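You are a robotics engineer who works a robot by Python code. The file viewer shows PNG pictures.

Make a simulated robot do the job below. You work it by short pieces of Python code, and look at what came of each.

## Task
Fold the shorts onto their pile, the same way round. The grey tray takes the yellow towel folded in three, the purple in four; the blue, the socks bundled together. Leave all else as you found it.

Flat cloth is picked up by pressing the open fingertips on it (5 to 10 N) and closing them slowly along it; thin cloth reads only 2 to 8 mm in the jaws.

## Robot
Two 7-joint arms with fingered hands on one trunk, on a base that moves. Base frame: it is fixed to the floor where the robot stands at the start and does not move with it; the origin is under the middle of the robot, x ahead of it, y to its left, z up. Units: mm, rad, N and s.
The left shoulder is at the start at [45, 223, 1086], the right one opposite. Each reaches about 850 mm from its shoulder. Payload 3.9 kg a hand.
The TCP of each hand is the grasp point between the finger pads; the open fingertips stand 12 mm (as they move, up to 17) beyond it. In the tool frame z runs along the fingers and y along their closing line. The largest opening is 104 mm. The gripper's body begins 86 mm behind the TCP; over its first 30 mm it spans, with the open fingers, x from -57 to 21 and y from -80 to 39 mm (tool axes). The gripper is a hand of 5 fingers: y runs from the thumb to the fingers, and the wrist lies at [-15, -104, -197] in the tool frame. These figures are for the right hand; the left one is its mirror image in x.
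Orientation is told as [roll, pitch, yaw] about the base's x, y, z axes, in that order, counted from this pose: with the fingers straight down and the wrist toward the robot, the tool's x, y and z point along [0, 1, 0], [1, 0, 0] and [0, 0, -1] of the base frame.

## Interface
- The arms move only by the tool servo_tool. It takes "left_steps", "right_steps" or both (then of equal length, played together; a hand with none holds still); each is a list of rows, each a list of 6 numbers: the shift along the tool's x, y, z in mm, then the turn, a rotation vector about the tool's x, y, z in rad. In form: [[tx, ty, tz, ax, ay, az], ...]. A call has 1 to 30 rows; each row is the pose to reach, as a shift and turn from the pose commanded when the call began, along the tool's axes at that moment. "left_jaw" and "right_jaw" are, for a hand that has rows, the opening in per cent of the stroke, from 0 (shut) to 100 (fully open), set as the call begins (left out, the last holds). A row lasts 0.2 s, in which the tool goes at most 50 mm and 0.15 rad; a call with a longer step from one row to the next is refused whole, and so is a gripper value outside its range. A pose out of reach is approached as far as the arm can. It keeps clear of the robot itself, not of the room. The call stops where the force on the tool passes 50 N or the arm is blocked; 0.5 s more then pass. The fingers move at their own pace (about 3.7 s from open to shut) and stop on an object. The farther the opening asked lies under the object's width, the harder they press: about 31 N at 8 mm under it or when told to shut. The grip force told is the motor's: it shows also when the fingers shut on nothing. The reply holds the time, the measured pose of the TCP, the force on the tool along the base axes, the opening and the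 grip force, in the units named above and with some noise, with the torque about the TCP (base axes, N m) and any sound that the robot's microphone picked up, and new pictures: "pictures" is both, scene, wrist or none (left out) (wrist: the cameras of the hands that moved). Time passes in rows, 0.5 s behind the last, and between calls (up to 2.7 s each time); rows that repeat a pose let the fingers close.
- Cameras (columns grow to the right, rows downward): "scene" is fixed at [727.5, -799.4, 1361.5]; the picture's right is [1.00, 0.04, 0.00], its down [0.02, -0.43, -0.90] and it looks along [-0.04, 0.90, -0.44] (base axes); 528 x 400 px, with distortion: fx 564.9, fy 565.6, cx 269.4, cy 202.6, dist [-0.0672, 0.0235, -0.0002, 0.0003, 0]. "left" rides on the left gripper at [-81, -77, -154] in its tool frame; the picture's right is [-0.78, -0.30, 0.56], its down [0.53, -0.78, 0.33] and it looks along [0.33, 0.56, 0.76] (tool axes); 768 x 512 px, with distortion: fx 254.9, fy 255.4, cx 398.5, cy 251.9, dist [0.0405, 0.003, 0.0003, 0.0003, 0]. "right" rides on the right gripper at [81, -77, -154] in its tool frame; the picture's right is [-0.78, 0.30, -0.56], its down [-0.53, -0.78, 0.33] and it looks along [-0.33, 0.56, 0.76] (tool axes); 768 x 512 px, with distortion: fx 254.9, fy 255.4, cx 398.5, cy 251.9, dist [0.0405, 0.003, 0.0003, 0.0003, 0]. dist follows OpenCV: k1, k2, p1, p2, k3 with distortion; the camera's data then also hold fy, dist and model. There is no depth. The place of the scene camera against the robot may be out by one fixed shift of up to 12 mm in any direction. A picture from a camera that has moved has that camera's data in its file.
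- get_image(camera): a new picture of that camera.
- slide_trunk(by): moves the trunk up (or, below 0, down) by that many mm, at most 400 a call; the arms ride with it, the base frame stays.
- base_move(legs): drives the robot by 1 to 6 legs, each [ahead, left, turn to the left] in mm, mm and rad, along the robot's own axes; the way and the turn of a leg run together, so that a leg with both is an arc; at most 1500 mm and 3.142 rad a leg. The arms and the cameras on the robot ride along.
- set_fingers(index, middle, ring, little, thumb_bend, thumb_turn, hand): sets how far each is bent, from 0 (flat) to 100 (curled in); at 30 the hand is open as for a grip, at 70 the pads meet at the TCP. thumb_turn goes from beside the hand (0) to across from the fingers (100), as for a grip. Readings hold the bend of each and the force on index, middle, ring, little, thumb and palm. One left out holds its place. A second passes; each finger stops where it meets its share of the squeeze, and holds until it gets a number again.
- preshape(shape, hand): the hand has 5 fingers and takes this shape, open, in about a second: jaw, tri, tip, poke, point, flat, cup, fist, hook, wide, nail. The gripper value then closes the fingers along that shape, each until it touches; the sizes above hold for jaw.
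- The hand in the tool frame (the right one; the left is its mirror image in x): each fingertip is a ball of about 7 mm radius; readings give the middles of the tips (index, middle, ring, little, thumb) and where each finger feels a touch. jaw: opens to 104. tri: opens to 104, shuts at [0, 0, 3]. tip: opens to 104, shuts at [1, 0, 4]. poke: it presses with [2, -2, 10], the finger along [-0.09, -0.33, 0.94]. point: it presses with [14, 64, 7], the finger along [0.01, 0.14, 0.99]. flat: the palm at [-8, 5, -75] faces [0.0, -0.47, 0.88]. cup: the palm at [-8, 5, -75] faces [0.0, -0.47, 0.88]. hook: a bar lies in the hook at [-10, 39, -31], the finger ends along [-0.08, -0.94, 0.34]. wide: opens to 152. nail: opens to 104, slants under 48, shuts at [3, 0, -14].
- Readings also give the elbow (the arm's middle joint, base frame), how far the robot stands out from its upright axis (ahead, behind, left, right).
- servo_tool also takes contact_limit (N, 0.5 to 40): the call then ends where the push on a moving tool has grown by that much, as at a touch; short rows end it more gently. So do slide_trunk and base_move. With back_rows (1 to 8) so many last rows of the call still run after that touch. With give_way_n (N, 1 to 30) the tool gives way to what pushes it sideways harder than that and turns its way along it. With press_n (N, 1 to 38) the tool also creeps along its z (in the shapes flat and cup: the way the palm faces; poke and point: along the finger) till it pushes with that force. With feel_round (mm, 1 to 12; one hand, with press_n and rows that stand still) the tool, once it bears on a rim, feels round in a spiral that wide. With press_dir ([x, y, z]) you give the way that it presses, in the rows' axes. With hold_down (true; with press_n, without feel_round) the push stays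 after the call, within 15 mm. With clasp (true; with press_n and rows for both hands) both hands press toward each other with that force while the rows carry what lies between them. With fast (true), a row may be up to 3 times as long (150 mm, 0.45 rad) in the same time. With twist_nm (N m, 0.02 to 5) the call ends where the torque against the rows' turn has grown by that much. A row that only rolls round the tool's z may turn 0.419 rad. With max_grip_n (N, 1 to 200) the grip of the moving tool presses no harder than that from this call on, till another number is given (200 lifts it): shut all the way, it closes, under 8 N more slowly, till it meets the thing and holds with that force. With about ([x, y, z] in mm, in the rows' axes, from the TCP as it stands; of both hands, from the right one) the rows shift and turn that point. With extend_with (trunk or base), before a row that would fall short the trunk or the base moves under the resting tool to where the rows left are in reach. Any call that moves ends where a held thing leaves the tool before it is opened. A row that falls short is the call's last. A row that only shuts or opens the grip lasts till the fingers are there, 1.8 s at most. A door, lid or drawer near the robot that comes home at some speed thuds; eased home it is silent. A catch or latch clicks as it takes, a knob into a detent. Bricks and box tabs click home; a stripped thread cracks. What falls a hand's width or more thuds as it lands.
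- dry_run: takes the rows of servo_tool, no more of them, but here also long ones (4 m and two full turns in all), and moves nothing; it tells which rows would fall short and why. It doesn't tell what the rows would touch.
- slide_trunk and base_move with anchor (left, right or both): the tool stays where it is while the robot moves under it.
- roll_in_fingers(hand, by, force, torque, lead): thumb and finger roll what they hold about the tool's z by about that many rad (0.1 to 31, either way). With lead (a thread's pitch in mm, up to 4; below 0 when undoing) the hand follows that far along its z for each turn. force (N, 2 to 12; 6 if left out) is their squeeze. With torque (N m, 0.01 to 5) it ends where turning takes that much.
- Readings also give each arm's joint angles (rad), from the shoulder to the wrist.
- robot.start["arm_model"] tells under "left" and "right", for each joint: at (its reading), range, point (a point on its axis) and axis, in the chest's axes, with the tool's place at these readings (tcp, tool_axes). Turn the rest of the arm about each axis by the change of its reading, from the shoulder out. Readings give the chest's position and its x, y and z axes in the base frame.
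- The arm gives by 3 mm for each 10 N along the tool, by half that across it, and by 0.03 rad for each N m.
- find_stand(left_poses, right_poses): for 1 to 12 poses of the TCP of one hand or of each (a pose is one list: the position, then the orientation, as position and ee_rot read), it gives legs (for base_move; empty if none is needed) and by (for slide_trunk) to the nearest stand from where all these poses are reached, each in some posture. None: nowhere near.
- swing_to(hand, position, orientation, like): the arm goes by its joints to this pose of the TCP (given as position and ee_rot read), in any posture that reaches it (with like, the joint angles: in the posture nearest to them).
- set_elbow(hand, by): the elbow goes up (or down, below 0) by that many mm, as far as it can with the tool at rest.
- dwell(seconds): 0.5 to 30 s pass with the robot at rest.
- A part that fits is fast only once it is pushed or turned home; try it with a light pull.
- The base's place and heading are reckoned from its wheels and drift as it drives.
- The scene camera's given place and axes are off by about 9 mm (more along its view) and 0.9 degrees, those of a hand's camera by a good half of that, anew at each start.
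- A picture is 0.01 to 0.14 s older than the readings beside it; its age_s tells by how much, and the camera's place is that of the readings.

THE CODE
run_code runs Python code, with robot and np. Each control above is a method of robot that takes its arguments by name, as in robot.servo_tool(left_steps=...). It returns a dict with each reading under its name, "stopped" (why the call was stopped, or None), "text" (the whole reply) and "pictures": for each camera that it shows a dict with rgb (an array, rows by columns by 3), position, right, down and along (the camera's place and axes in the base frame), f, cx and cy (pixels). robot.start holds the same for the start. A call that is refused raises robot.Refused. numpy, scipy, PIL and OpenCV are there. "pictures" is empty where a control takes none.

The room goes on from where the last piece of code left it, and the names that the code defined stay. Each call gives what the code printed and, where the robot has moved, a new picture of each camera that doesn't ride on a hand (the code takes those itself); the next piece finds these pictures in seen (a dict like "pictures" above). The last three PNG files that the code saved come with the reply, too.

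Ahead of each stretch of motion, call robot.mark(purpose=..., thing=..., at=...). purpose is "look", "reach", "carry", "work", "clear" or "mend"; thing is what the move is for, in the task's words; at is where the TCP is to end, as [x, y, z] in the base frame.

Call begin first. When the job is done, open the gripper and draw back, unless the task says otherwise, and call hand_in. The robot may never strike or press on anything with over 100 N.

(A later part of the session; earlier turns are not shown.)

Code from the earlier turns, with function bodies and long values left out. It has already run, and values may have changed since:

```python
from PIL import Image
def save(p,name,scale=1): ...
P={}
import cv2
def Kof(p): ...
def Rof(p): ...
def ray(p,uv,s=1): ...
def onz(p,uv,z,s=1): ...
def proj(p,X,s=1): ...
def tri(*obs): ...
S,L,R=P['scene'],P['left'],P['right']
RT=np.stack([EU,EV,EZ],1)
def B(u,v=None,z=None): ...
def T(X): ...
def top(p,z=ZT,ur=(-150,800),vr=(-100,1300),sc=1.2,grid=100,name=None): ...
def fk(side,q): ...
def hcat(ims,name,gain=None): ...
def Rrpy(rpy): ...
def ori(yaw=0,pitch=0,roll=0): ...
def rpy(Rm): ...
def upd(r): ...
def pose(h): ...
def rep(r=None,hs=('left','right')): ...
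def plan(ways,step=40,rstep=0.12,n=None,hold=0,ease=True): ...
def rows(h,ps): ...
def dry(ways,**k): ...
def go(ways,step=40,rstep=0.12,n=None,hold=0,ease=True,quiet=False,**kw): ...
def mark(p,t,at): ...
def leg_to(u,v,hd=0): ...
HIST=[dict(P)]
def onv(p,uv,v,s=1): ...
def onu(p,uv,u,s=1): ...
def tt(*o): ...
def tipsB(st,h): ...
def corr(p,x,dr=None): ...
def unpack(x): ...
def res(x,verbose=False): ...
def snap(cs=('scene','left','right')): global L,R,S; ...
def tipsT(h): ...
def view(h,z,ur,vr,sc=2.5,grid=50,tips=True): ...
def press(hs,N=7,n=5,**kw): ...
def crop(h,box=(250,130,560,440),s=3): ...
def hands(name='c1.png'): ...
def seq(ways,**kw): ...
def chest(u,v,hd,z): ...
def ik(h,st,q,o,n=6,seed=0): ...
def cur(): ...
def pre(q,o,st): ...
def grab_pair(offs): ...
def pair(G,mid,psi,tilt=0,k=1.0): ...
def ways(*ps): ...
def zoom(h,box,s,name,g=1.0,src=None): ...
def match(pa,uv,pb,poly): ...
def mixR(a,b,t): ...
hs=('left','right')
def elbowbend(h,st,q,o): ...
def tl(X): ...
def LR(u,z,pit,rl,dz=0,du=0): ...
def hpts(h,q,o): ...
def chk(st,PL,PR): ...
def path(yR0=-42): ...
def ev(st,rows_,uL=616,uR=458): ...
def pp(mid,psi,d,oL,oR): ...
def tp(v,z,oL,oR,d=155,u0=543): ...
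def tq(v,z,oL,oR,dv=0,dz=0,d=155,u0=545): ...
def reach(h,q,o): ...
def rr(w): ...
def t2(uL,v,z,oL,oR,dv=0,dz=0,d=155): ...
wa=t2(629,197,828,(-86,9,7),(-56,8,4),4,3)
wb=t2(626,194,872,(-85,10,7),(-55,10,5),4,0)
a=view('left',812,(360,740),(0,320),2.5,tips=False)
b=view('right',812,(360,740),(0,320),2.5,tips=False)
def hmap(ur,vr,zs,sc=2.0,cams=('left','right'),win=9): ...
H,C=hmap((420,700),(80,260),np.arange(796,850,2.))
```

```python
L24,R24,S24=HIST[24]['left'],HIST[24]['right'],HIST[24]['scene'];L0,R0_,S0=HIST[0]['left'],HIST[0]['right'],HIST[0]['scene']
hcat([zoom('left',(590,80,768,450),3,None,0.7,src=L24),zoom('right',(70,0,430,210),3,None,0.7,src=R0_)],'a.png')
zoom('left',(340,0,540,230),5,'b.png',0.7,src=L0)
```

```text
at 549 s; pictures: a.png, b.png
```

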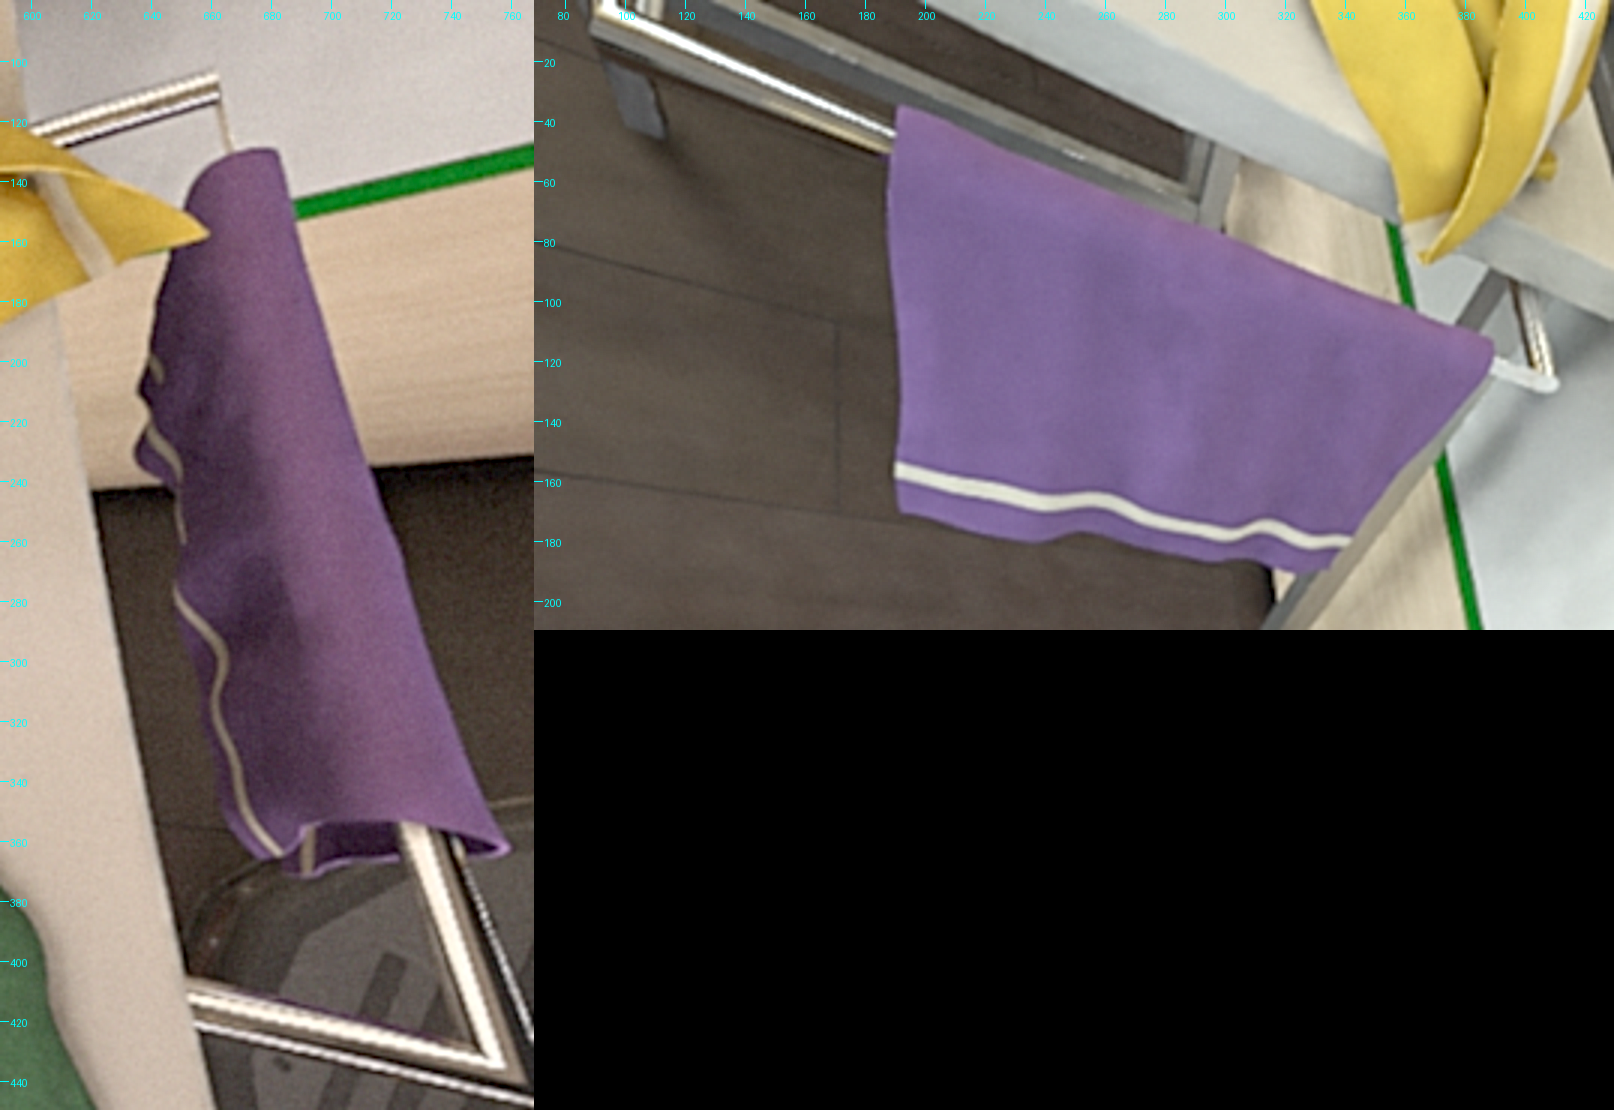

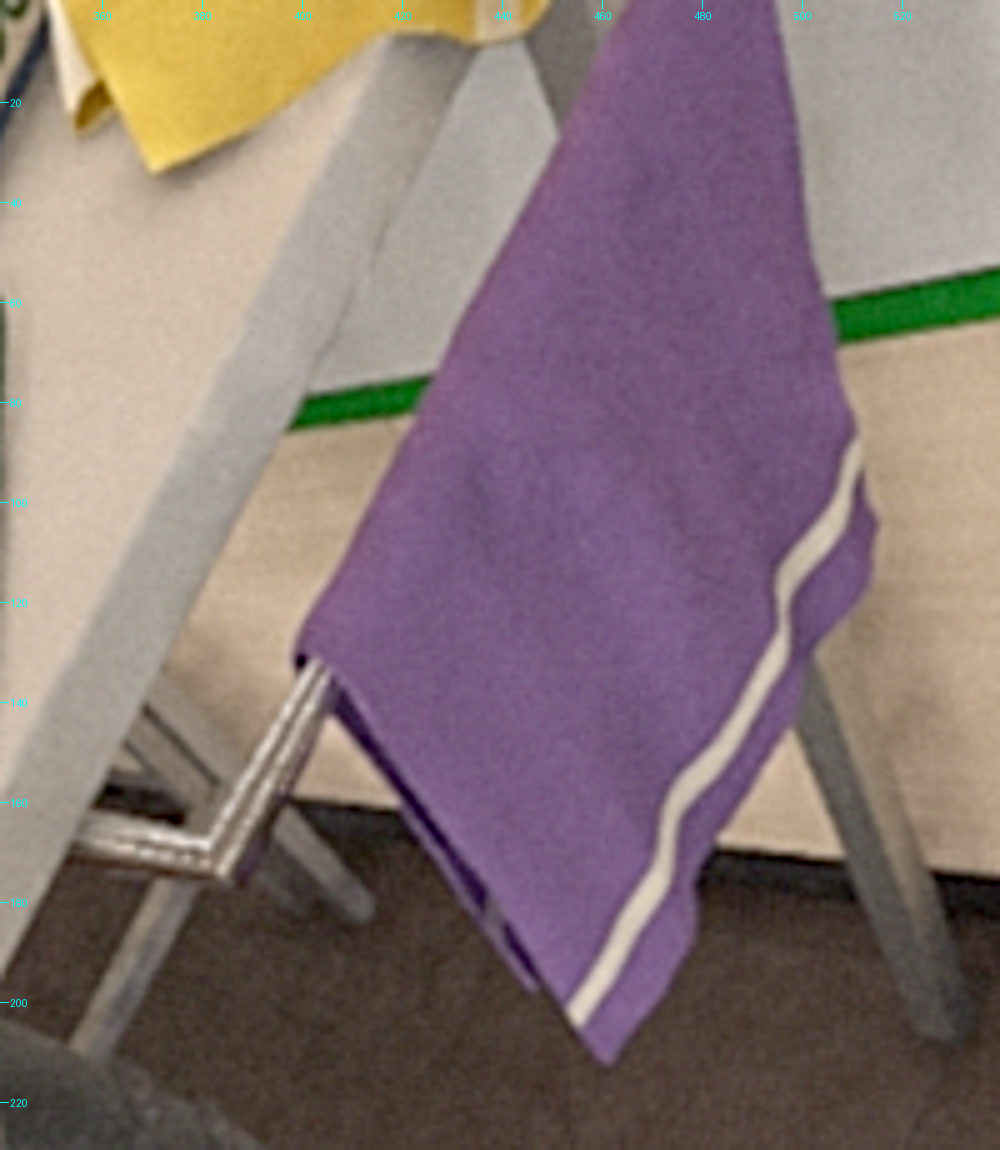

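```python
print('rail left corner',tt((L0,(382,170),1),(R0_,(95,5),1)),tt((L24,(757,434),1),(S24,(227,260),1)))
print('rail right corner',tt((R0_,(407,127),1),(S0,(333,358),1)),tt((L24,(663,108),1),(S24,(333,358),1)))
print('towel top left',tt((L0,(401,127),1),(R0_,(192,34),1)),tt((L24,(759,362),1),(S24,(241,270),1)))
print('towel top right',tt((R0_,(388,113),1),(S0,(317,338),1)),tt((L24,(678,129),1),(S24,(317,338),1)))
print('front stripe left',tt((L0,(455,203),1),(R0_,(190,156),1)),'front hem left',tt((L0,(461,212),1),(R0_,(191,170),1)))
print('front stripe right',tt((L0,(510,90),1),(R0_,(341,180),1)))
def onu(p,uv,u,s=1):
    o,d=ray(p,uv,s);o=T(o);d=d@RT;return o+d*(u-o[0])/d[0]
for v in (315,325,335): print(v,'back stripe',onv(L0,(438,183),v).round(),'back hem',onv(L0,(446,198),v).round(),'front stripe',onv(L0,(455,203),v).round(),'front hem',onv(L0,(461,212),v).round())
print('back stripe left',tt((L0,(438,183),1),(L24,(683,363),1)),'back hem left',tt((L0,(446,198),1),(L24,(677,365),1)))
print(T(L0['position']),T(R0_['position']),T(L24['position']))
```

```text
rail left corner (array([-87.4, 382.3, 789.6]), [3.7, 3.7]) (array([-64.5, 379. , 767.5]), [0.9, 0.9])
rail right corner (array([-57.6,  57. , 770.5]), [0.6, 0.6]) (array([-58.4,  56.4, 761.3]), [2.4, 2.4])
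towel top left (array([-86. , 328. , 795.9]), [5.6, 5.6]) (array([-68.9, 326.6, 776.3]), [4.5, 4.5])
towel top right (array([-55.7, 100.4, 779.6]), [0.2, 0.2]) (array([-61.5,  97.6, 772.4]), [4.2, 4.2])
front stripe left (array([-93.9, 339. , 631.6]), [3.9, 3.9]) front hem left (array([-92. , 339.5, 597.5]), [2.8, 2.8])
front stripe right (array([-77.1, 114.9, 617.8]), [2.7, 2.7])
315 back stripe [-52. 315. 638.] back hem [-40. 315. 580.] front stripe [-54. 315. 566.] front hem [-50. 315. 525.]
325 back stripe [-70. 325. 659.] back hem [-58. 325. 605.] front stripe [-72. 325. 592.] front hem [-68. 325. 554.]
335 back stripe [-88. 335. 681.] back hem [-77. 335. 630.] front stripe [-90. 335. 618.] front hem [-86. 335. 582.]
back stripe left (array([-59.4, 325.7, 648.7]), [5.8, 5.8]) back hem left (array([-59.7, 329.4, 608.4]), [3.2, 3.2])
[-331.584  471.508  975.2  ] [-363.44   322.623 1019.8  ] [  21.136  354.932 1112.572]
at 549 s; pictures: none, as the robot has not moved
```

```python
stA=(-500,430,-22,1060)
for p in (15,25):
    chk(stA,((-64,305,775),ori(-7,p,-2)),((-62,120,775),ori(7,p,2)))
w1={'left':((618,200,925),ori(-78,14,5)),'right':((466,175,925),ori(-50,14,4))}
w2={'left':((560,215,965),ori(-52,16,0)),'right':((440,70,965),ori(-30,16,2))}
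print(rr(w1),rr(w2))
d=dry(ways(w1,w2),step=25)
```

```text
reach 334 366 ik (0.0, 0.36, 4) (0.0, 0.48, 4) elb [ -50.  543. 1101.] [-466.  -78.  899.] near 63 ('cam', 'cam') Llit [-50. 347. 788.] [-30. 353. 827.] Rlit [-48.  78. 788.] [-28.  72. 827.] th [-114.  313.  808.] [-112.  112.  808.]
reach 332 355 ik (0.0, 0.35, 4) (0.0, 0.44, 4) elb [-284.  594.  738.] [-493.  -83.  898.] near 68 ('cam', 'cam') Llit [-52. 347. 790.] [-40. 354. 831.] Rlit [-50.  78. 790.] [-38.  71. 831.] th [-119.  313.  799.] [-117.  112.  799.]
(602, 566, 60, ('cam', 'cam')) (508, 523, 79, ('cam', 'cam'))
9 rows: every row is in reach
at 549 s; pictures: scene
```

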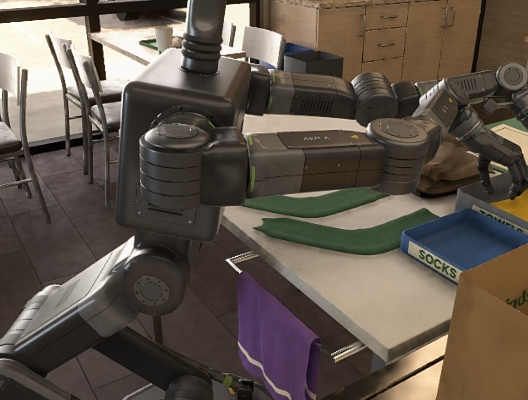

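```python
for stA in [(-600,490,-24,1060),(-590,520,-20,1060),(-600,470,-15,1060)]:
  print(stA)
  for z,u in ((775,-64),(1010,-110)):
    chk(stA,((u,305,z),ori(-7,20,-2)),((u+2,120,z),ori(7,20,2)))
save(HIST[107]['left'],'a.png',1.5)
```

```text
(-600, 490, -24, 1060)
reach 422 476 ik (0.0, 0.36, 6) (0.0, 0.95, 4) elb [-259.  621.  800.] [-516.    3.  900.] near 66 ('cam', 'cam') Llit [-51. 347. 789.] [-35. 353. 829.] Rlit [-49.  78. 789.] [-33.  72. 829.] th [-116.  313.  804.] [-114.  112.  804.]
reach 390 429 ik (0.0, 0.49, 6) (0.0, 0.72, 6) elb [-199.  627. 1248.] [-490.  -15.  974.] near 66 ('cam', 'cam') Llit [ -97.  347. 1024.] [ -81.  353. 1064.] Rlit [ -95.   78. 1024.] [ -79.   72. 1064.] th [-162.  313. 1039.] [-160.  112. 1039.]
(-590, 520, -20, 1060)
reach 455 466 ik (0.0, 0.35, 6) (0.0, 0.9, 4) elb [-233.  636.  833.] [-519.   14.  910.] near 66 ('cam', 'cam') Llit [-51. 347. 789.] [-35. 353. 829.] Rlit [-49.  78. 789.] [-33.  72. 829.] th [-116.  313.  804.] [-114.  112.  804.]
reach 425 420 ik (0.0, 0.49, 6) (0.0, 0.7, 4) elb [-204.  631. 1240.] [-494.   -1.  971.] near 66 ('cam', 'cam') Llit [ -97.  347. 1024.] [ -81.  353. 1064.] Rlit [ -95.   78. 1024.] [ -79.   72. 1064.] th [-162.  313. 1039.] [-160.  112. 1039.]
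(-600, 470, -15, 1060)
reach 439 436 ik (0.0, 0.43, 6) (0.0, 0.77, 4) elb [-281.  621.  807.] [-503.  -38.  915.] near 66 ('cam', 'cam') Llit [-51. 347. 789.] [-35. 353. 829.] Rlit [-49.  78. 789.] [-33.  72. 829.] th [-116.  313.  804.] [-114.  112.  804.]
reach 405 388 ik (0.0, 0.43, 6) (0.0, 0.57, 4) elb [-203.  638. 1211.] [-474.  -50.  976.] near 66 ('cam', 'cam') Llit [ -97.  347. 1024.] [ -81.  353. 1064.] Rlit [ -95.   78. 1024.] [ -79.   72. 1064.] th [-162.  313. 1039.] [-160.  112. 1039.]
at 549 s; pictures: a.png
```

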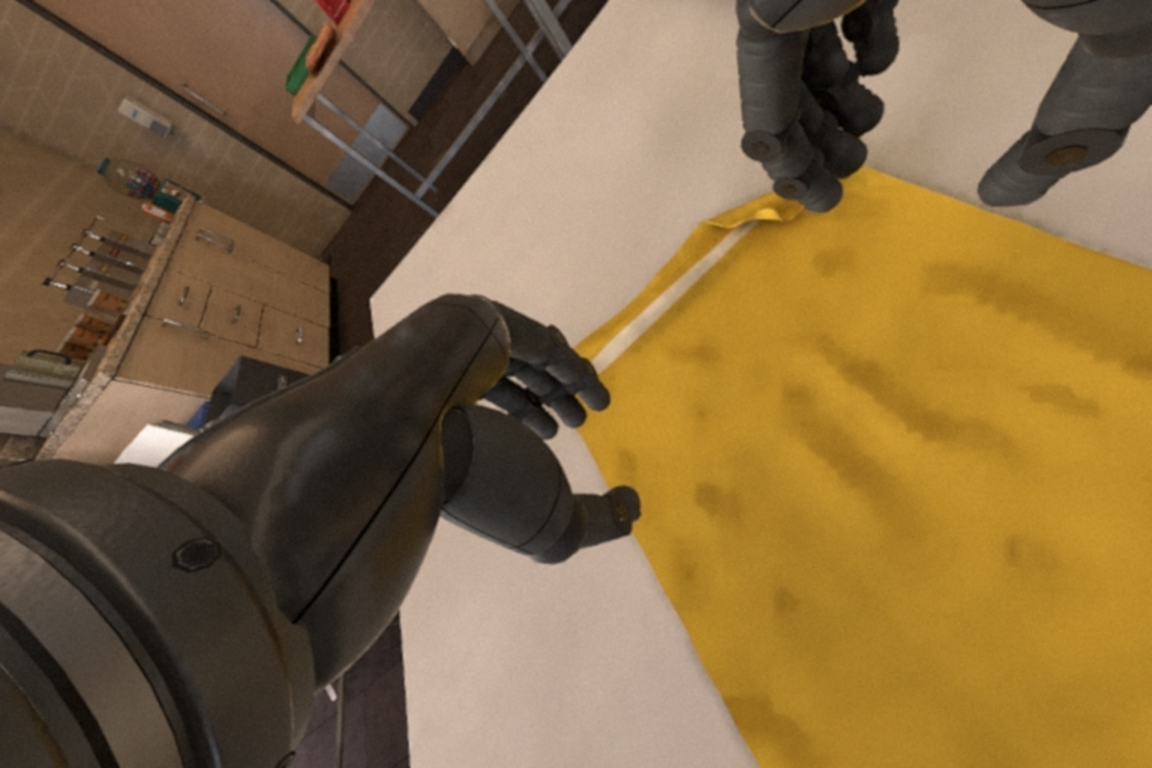

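```python
mark('clear','yellow towel',(500,140,965))
r=go(ways(w1,w2),step=28,rstep=0.12,left_jaw=34,right_jaw=34)
snap(['scene','left','right']);YH=len(HIST)-1
a=view('left',812,(360,740),(0,320),2.5,tips=False); b=view('right',812,(360,740),(0,320),2.5,tips=False)
hcat([a,b],'a.png',0.7)
mark('reach','purple towel',(-64,212,860))
r=upd(robot.base_move(legs=[leg_to(-600,520,-22)]));rep(r)
snap(['scene','left','right'])
hcat([Image.fromarray(L['rgb']),Image.fromarray(R['rgb'])],'b.png',0.8)
zoom('scene',(400,120,528,260),7,'c.png',0.8)
```

```text
left T [559.9 214.7 965.1] yaw/pitch/roll [-52.   16.1  -0.2] F [ 0.2 -0.3  0.1] gap 34.6 grip 0.1 ff [0.1, 0.0, 0.0, 0.0, 0.0, 0.1] elb [332. 531. 933.]
right T [440.1  69.3 964.8] yaw/pitch/roll [-29.7  15.7   2.1] F [-0.4 -0.1  0.1] gap 33.5 grip 0.1 ff [0.0, 0.0, 0.0, 0.1, 0.0, 0.0] elb [  23.   -4. 1080.]
t 552.0 base [-138.  433.] -33.9 chest [-122.  424. 1061.] [-179.0, 212.0]
left T [132.2 444.7 964.7] yaw/pitch/roll [-40.6  16.1  -0.2] F [ 0.3 -0.3 -0.1] gap 34.6 grip 0.2 ff [0.1, 0.0, 0.0, 0.0, 0.0, 0.1] elb [-154.  709.  933.]
right T [ 43.4 278.4 964.3] yaw/pitch/roll [-18.3  16.1   2. ] F [-0.3 -0.3  0.1] gap 33.5 grip 0.1 ff [0.0, 0.1, 0.0, 0.0, 0.1, 0.0] elb [-351.  124. 1079.]
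t 555.4 base [-596.  523.] -22.7 chest [-577.  515. 1061.] [-179.0, 213.0]
at 555 s; pictures: scene, a.png, b.png, c.png
```

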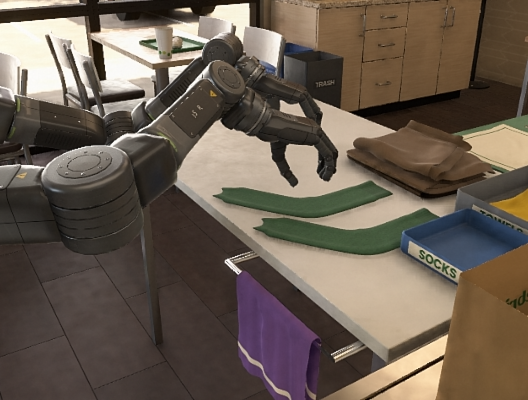

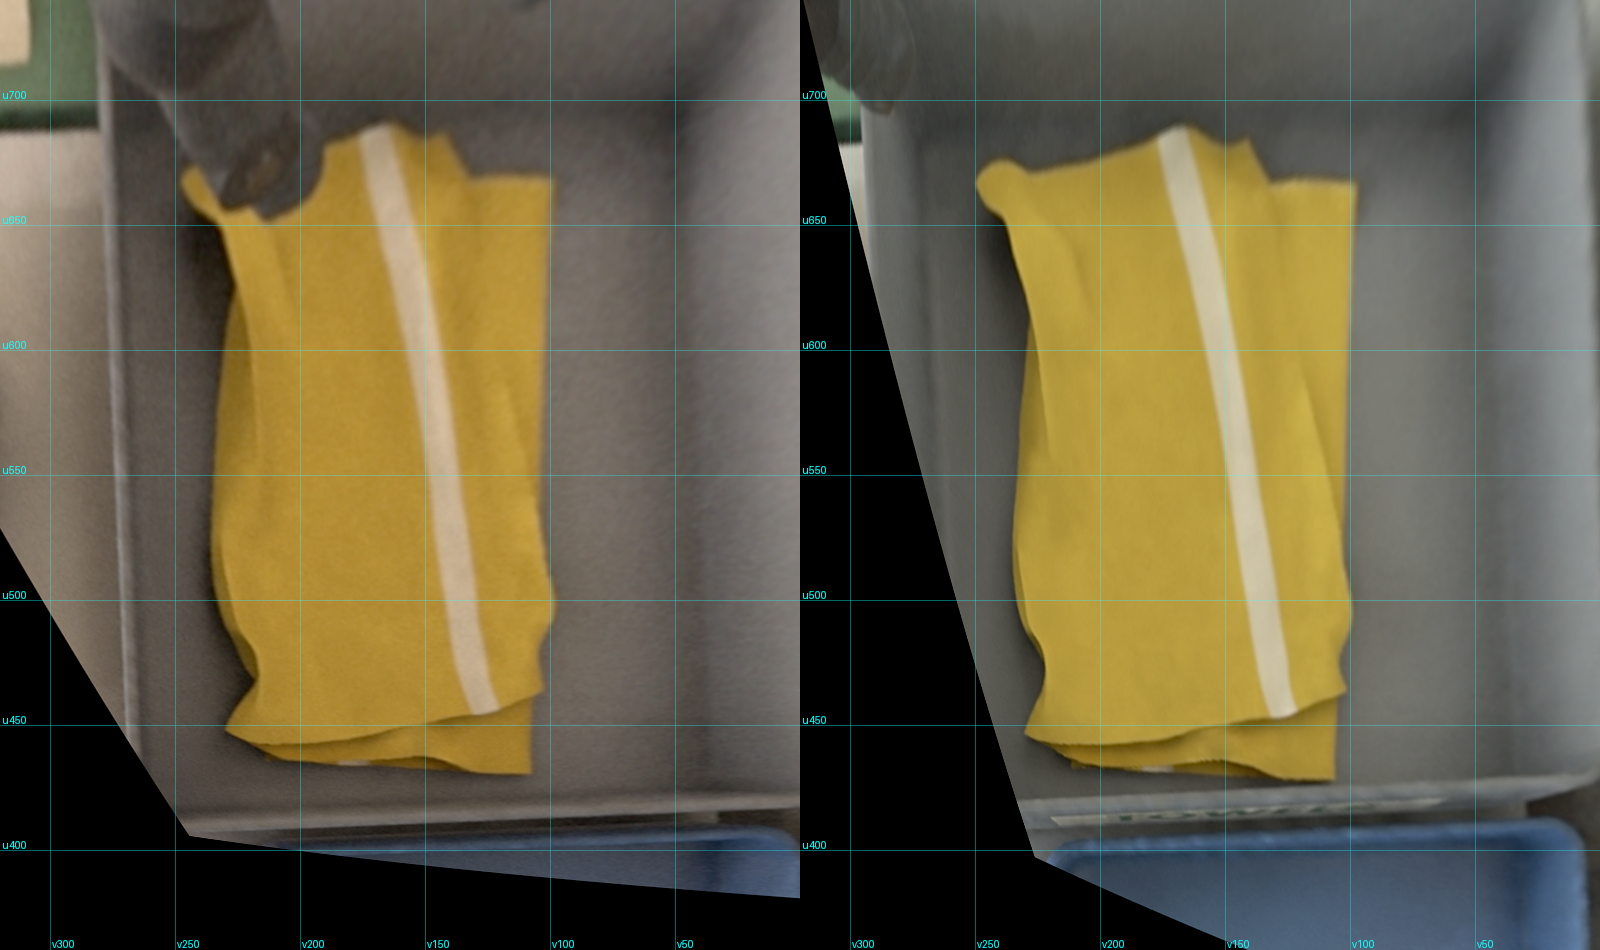

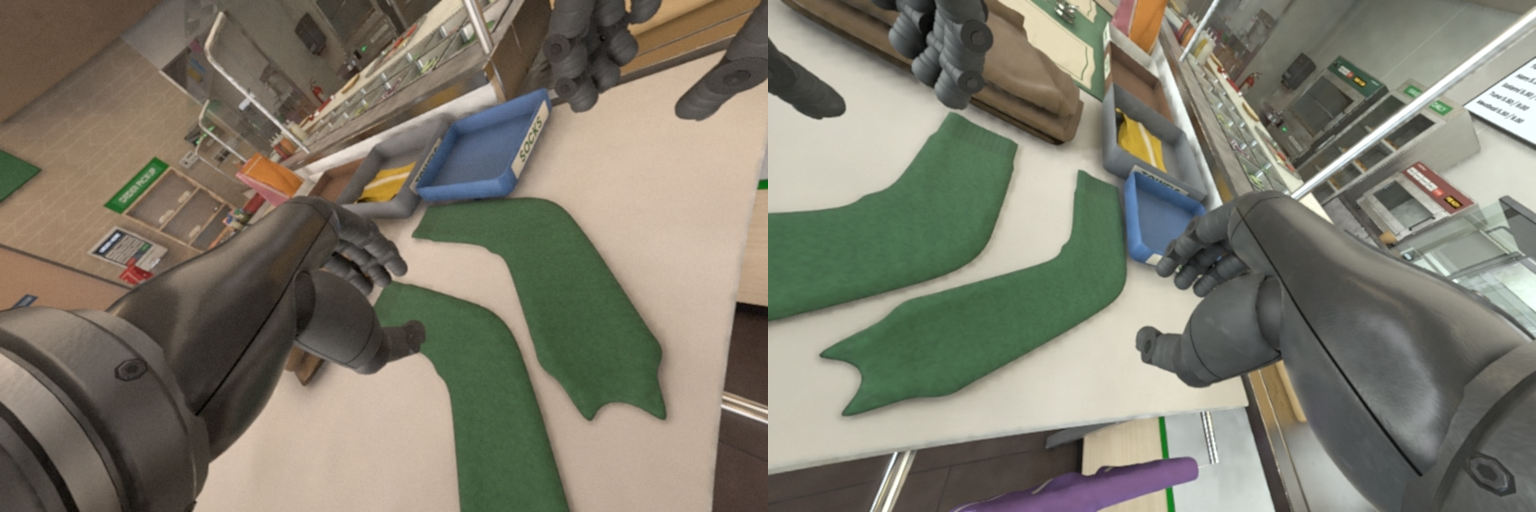

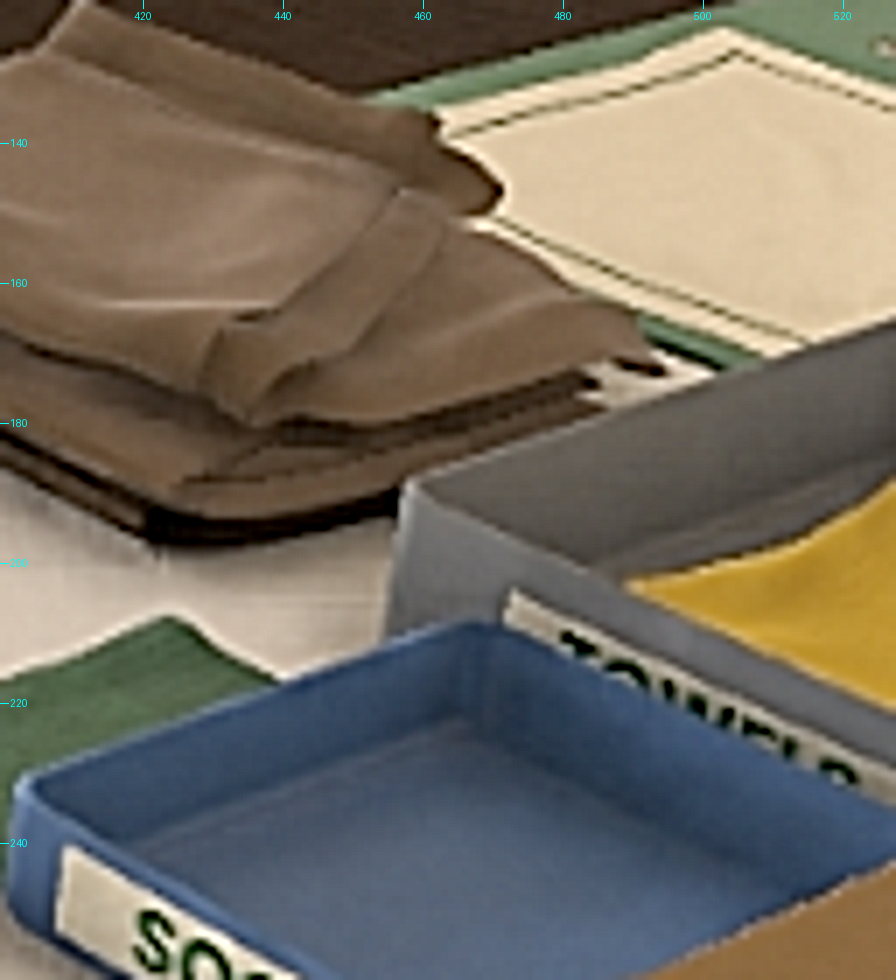

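```python
mark('reach','purple towel',(-75,212,845))
w1={'left':((-20,350,915),ori(-16,16,-2)),'right':((-45,165,915),ori(0,16,2))}
w2={'left':((-78,305,845),ori(-7,16,-2)),'right':((-76,120,845),ori(7,16,2))}
print(rr(w1),rr(w2))
d=dry(ways(w1,w2),step=30)
if 'every row' in d['text']:
    r=go(ways(w1,w2),step=28)
    snap(['scene','left','right'])
    hcat([Image.fromarray(L['rgb']),Image.fromarray(R['rgb'])],'b.png',0.8)
    a=view('left',778,(-160,40),(20,400),2.5); b=view('right',778,(-160,40),(20,400),2.5)
    hcat([a,b],'a.png',0.7)
```

```text
(416, 455, 70, ('cam', 'cam')) (430, 459, 64, ('cam', 'cam'))
12 rows: every row is in reach
left T [-78.4 305.2 844.5] yaw/pitch/roll [-7.2 16.3 -1.7] F [ 0.2 -0.3 -0.1] gap 34.6 grip 0.1 ff [0.0, 0.1, 0.1, 0.1, 0.0, 0.1] elb [-207.  614.  864.]
right T [-75.3 121.3 845.2] yaw/pitch/roll [ 6.8 16.   2.2] F [-0.5 -0.2  0.1] gap 33.5 grip 0.1 ff [0.1, 0.1, 0.1, 0.1, 0.0, 0.0] elb [-516.  -11. 1016.]
t 559.4 base [-596.  523.] -22.7 chest [-579.  513. 1060.] [-179.0, 213.0]
at 559 s; pictures: scene, b.png, a.png
```

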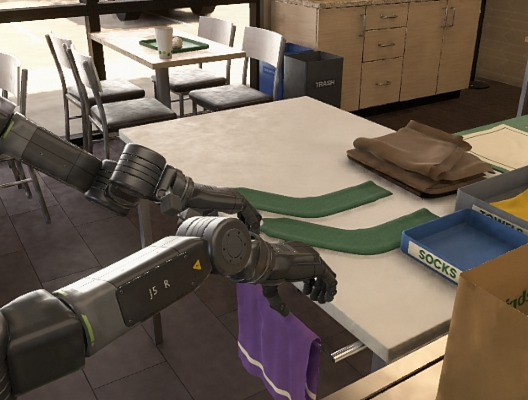

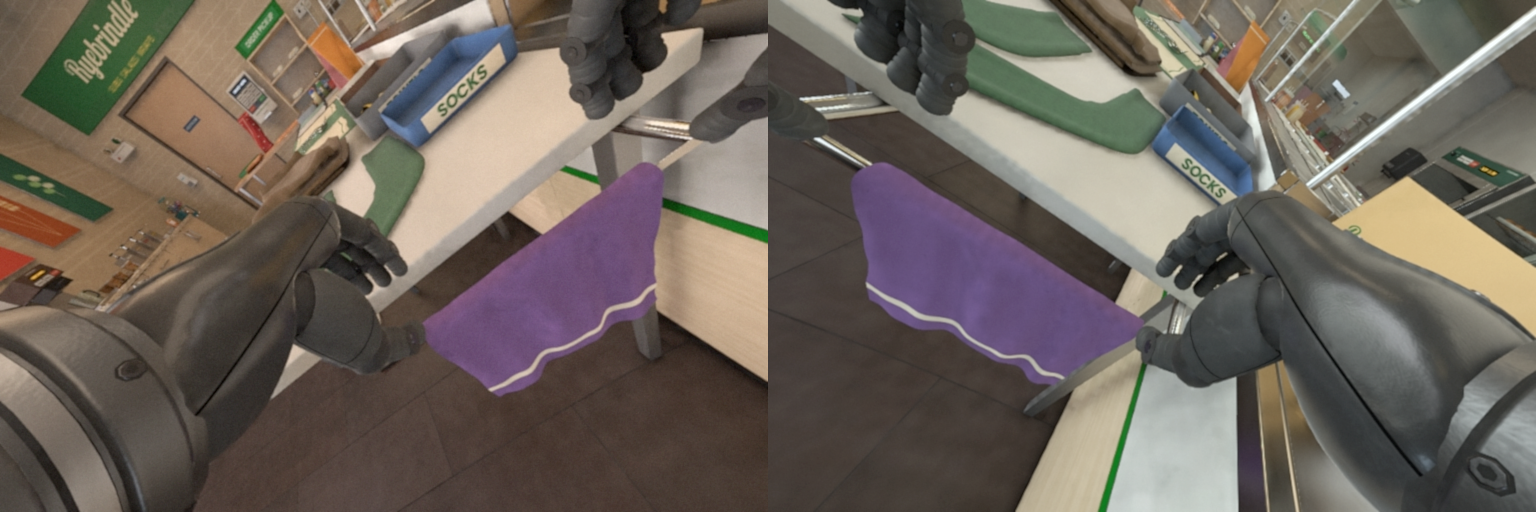

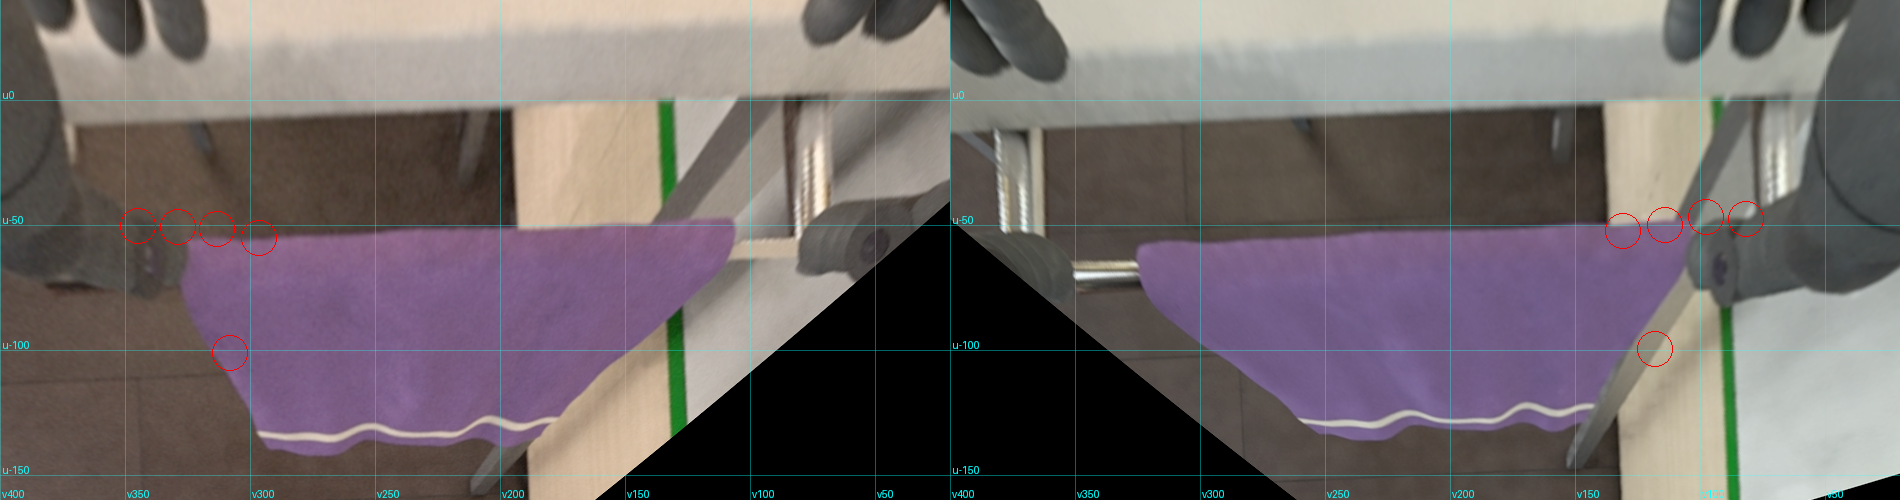

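```python
Rp=HIST[-2]['right'];Lp=HIST[-2]['left']
hcat([zoom('right',(340,390,500,512),5,None,0.7,src=Rp),zoom('left',(590,100,740,220),5,None,0.7)],'a.png')
hcat([zoom('right',(0,80,160,220),5,None,0.7),zoom('right',(330,270,450,400),5,None,0.7)],'b.png')
print(T(Rp['position']),T(L['position']),T(R['position']))
```

```text
[ -39.28   377.777 1086.06 ] [-205.277  248.763  970.414] [-192.078  175.831  967.132]
at 559 s; pictures: a.png, b.png
```

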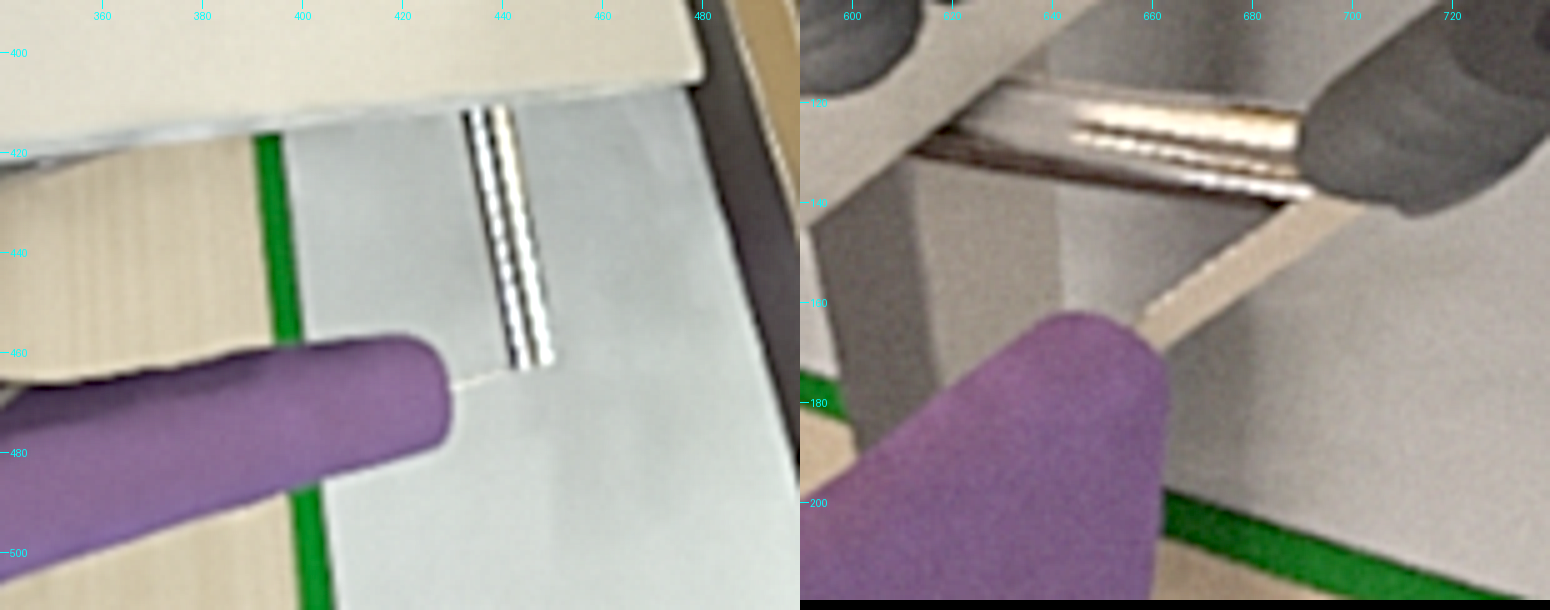

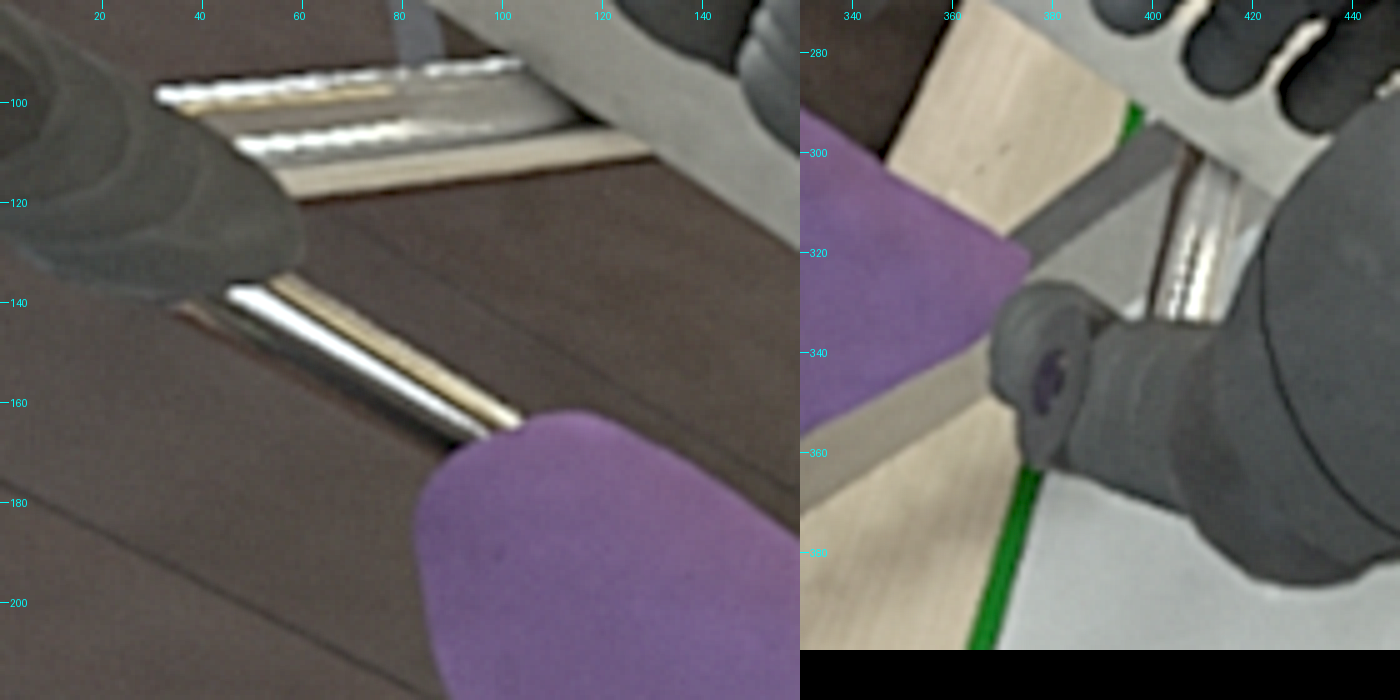

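```python
def line2(p,uv):
    o,d=ray(p,uv);o=T(o);d=d@RT;return o,d
def show(nm,p,uv):
    print(nm,[T(onz(p,uv,z)).round(1) for z in (765,775,785)])
show('Rp near sil right',Rp,(420,479.5));show('Rp far sil right',Rp,(416,456.5));show('Rp near sil mid',Rp,(345,504));show('Rp rail far edge',Rp,(436,465))
show('Rp end',Rp,(429.5,469))
show('L top sil right',L,(630,168.5));show('L rail top edge',L,(660,160));show('L end',L,(660,168))
show('R top sil left',R,(130,169));show('R rail top',R,(80,149.5));show('R rail bot',R,(70,159));show('R end',R,(92,170))
show('L top sil left',L,(445,309));show('R top sil right',R,(360,311))
# left end in previous left view
zoom('left',(700,360,768,460),8,'a.png',0.7,src=Lp)
for uv in [(120,457),(135,455),(125,480),(108,508)]: show('Rp left bracket',Rp,uv)
show('table edge',R,(250,160));show('table edge',Rp,(400,413))
a=top(Rp,z=772,ur=(-120,40),vr=(20,420),sc=3,grid=20);b=top(R,z=772,ur=(-120,40),vr=(20,420),sc=3,grid=20);c=top(L,z=772,ur=(-120,40),vr=(20,420),sc=3,grid=20)
o=Image.new('RGB',(a.width,a.height*3));[o.paste(x,(0,i*a.height)) for i,x in enumerate((a,b,c))];o.save('b.png')
```

```text
Rp near sil right [array([-59.8, 111.2, 765. ]), array([-59.2, 119.5, 775. ]), array([-58.5, 127.8, 785. ])]
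Rp far sil right [array([-39. , 113.1, 765. ]), array([-39. , 121.4, 775. ]), array([-39. , 129.6, 785. ])]
Rp near sil mid [array([-65.2, 210.1, 765. ]), array([-64.4, 215.3, 775. ]), array([-63.6, 220.5, 785. ])]
Rp rail far edge [array([-49.8,  81.7, 765. ]), array([-49.5,  91. , 775. ]), array([-49.1, 100.2, 785. ])]
Rp end [array([-52.4,  93.8, 765. ]), array([-52. , 102.6, 775. ]), array([-51.5, 111.5, 785. ])]
L top sil right [array([-36. , 105.8, 765. ]), array([-44.3, 112.8, 775. ]), array([-52.5, 119.7, 785. ])]
L rail top edge [array([-45.7,  92.1, 765. ]), array([-53.5,  99.8, 775. ]), array([-61.3, 107.4, 785. ])]
L end [array([-52. ,  98.4, 765. ]), array([-59.4, 105.7, 775. ]), array([-66.9, 113. , 785. ])]
R top sil left [array([-48.1, 326.8, 765. ]), array([-55.2, 319.3, 775. ]), array([-62.4, 311.9, 785. ])]
R rail top [array([-56.5, 349.8, 765. ]), array([-63.2, 341.2, 775. ]), array([-69.9, 332.6, 785. ])]
R rail bot [array([-66.6, 344.5, 765. ]), array([-72.8, 336.1, 775. ]), array([-79. , 327.8, 785. ])]
R end [array([-65.1, 333.4, 765. ]), array([-71.4, 325.6, 775. ]), array([-77.7, 317.8, 785. ])]
L top sil left [array([-48.4, 302.2, 765. ]), array([-56. , 299.6, 775. ]), array([-63.7, 297. , 785. ])]
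R top sil right [array([-39.1, 118.1, 765. ]), array([-46.6, 120.9, 775. ]), array([-54.2, 123.8, 785. ])]
Rp left bracket [array([ -9.6, 391.7, 765. ]), array([-10.5, 391.3, 775. ]), array([-11.4, 390.8, 785. ])]
Rp left bracket [array([ -9.5, 384. , 765. ]), array([-10.5, 383.8, 775. ]), array([-11.4, 383.6, 785. ])]
Rp left bracket [array([-23. , 383.2, 765. ]), array([-23.5, 383.1, 775. ]), array([-24. , 382.9, 785. ])]
Rp left bracket [array([-35.9, 385.3, 765. ]), array([-36., 385., 775.]), array([-36.1, 384.8, 785. ])]
table edge [array([ 42.3, 299. , 765. ]), array([ 30.7, 292.9, 775. ]), array([ 19.1, 286.8, 785. ])]
table edge [array([  6.5, 131.6, 765. ]), array([  5.1, 139.2, 775. ]), array([  3.6, 146.9, 785. ])]
at 559 s; pictures: a.png, b.png
```

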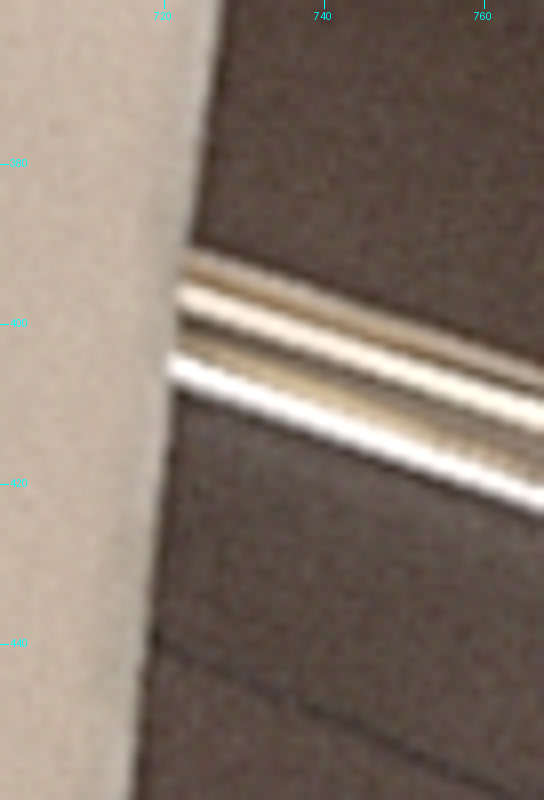

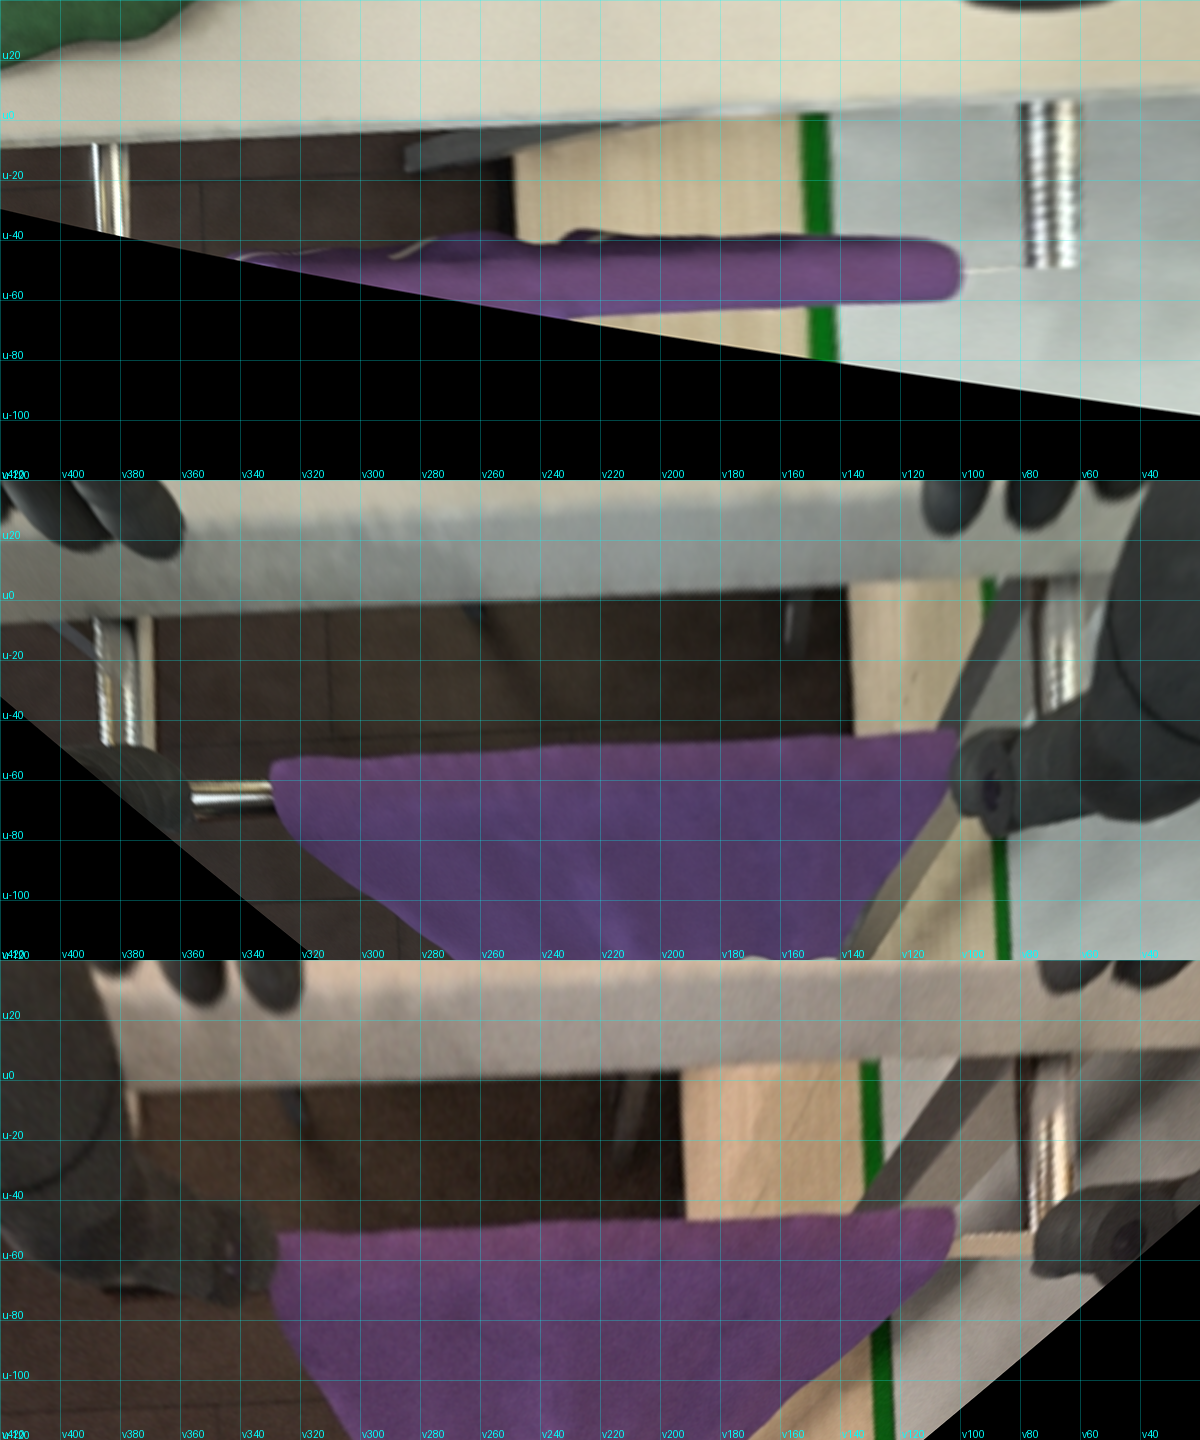

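```python
S1=HIST[YH]['scene']
for nm,uv,v in [('top right',(317,337.5),100),('back stripe right',(315.5,397),100),('top left',(242,270),331),('front stripe left',(238,342.5),335),('front hem left',(238.5,355),335)]:
    print(nm,onv(S1,uv,v-6).round())
for uv in [(262,368),(275,389),(288,395)]: print('front stripe',onu(S1,uv,-66).round(),onu(S1,uv,-58).round())
for uv in [(307,387),(311,393),(315,396)]: print('back stripe',onu(S1,uv,-38).round(),onu(S1,uv,-46).round())
print(tt((L,(490,390),1),(R,(99,285),1)),tt((L,(656,285),1),(R,(297,379),1)))
print('hem',tt((L,(498,397),1),(R,(102,300),1)))
print(tt((L,(490,390),1),(S1,(238,342.5),1)),tt((R,(99,285),1),(S1,(238,342.5),1)))
zoom('scene',(270,320,340,400),14,'a.png',0.6,src=S1)
zoom('right',(200,450,420,512),7,'b.png',0.6,src=Rp)
```

```text
top right [-59.  94. 776.]
back stripe right [-54.  94. 646.]
top left [-62. 325. 774.]
front stripe left [-72. 329. 602.]
front hem left [-72. 329. 569.]
front stripe [-66. 247. 596.] [-58. 260. 581.]
front stripe [-66. 201. 580.] [-58. 213. 566.]
front stripe [-66. 158. 602.] [-58. 169. 588.]
back stripe [-38. 140. 622.] [-46. 130. 634.]
back stripe [-38. 128. 618.] [-46. 117. 630.]
back stripe [-38. 116. 620.] [-46. 106. 633.]
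(array([-64. , 342.6, 589.2]), [0.5, 0.5]) (array([-49.2, 105.4, 580.9]), [0.2, 0.2])
hem (array([-57.1, 350.1, 534. ]), [1.0, 1.0])
(array([-63.9, 343.1, 588.1]), [0.7, 0.7]) (array([-64.4, 343. , 588.1]), [0.3, 0.3])
at 559 s; pictures: a.png, b.png
```

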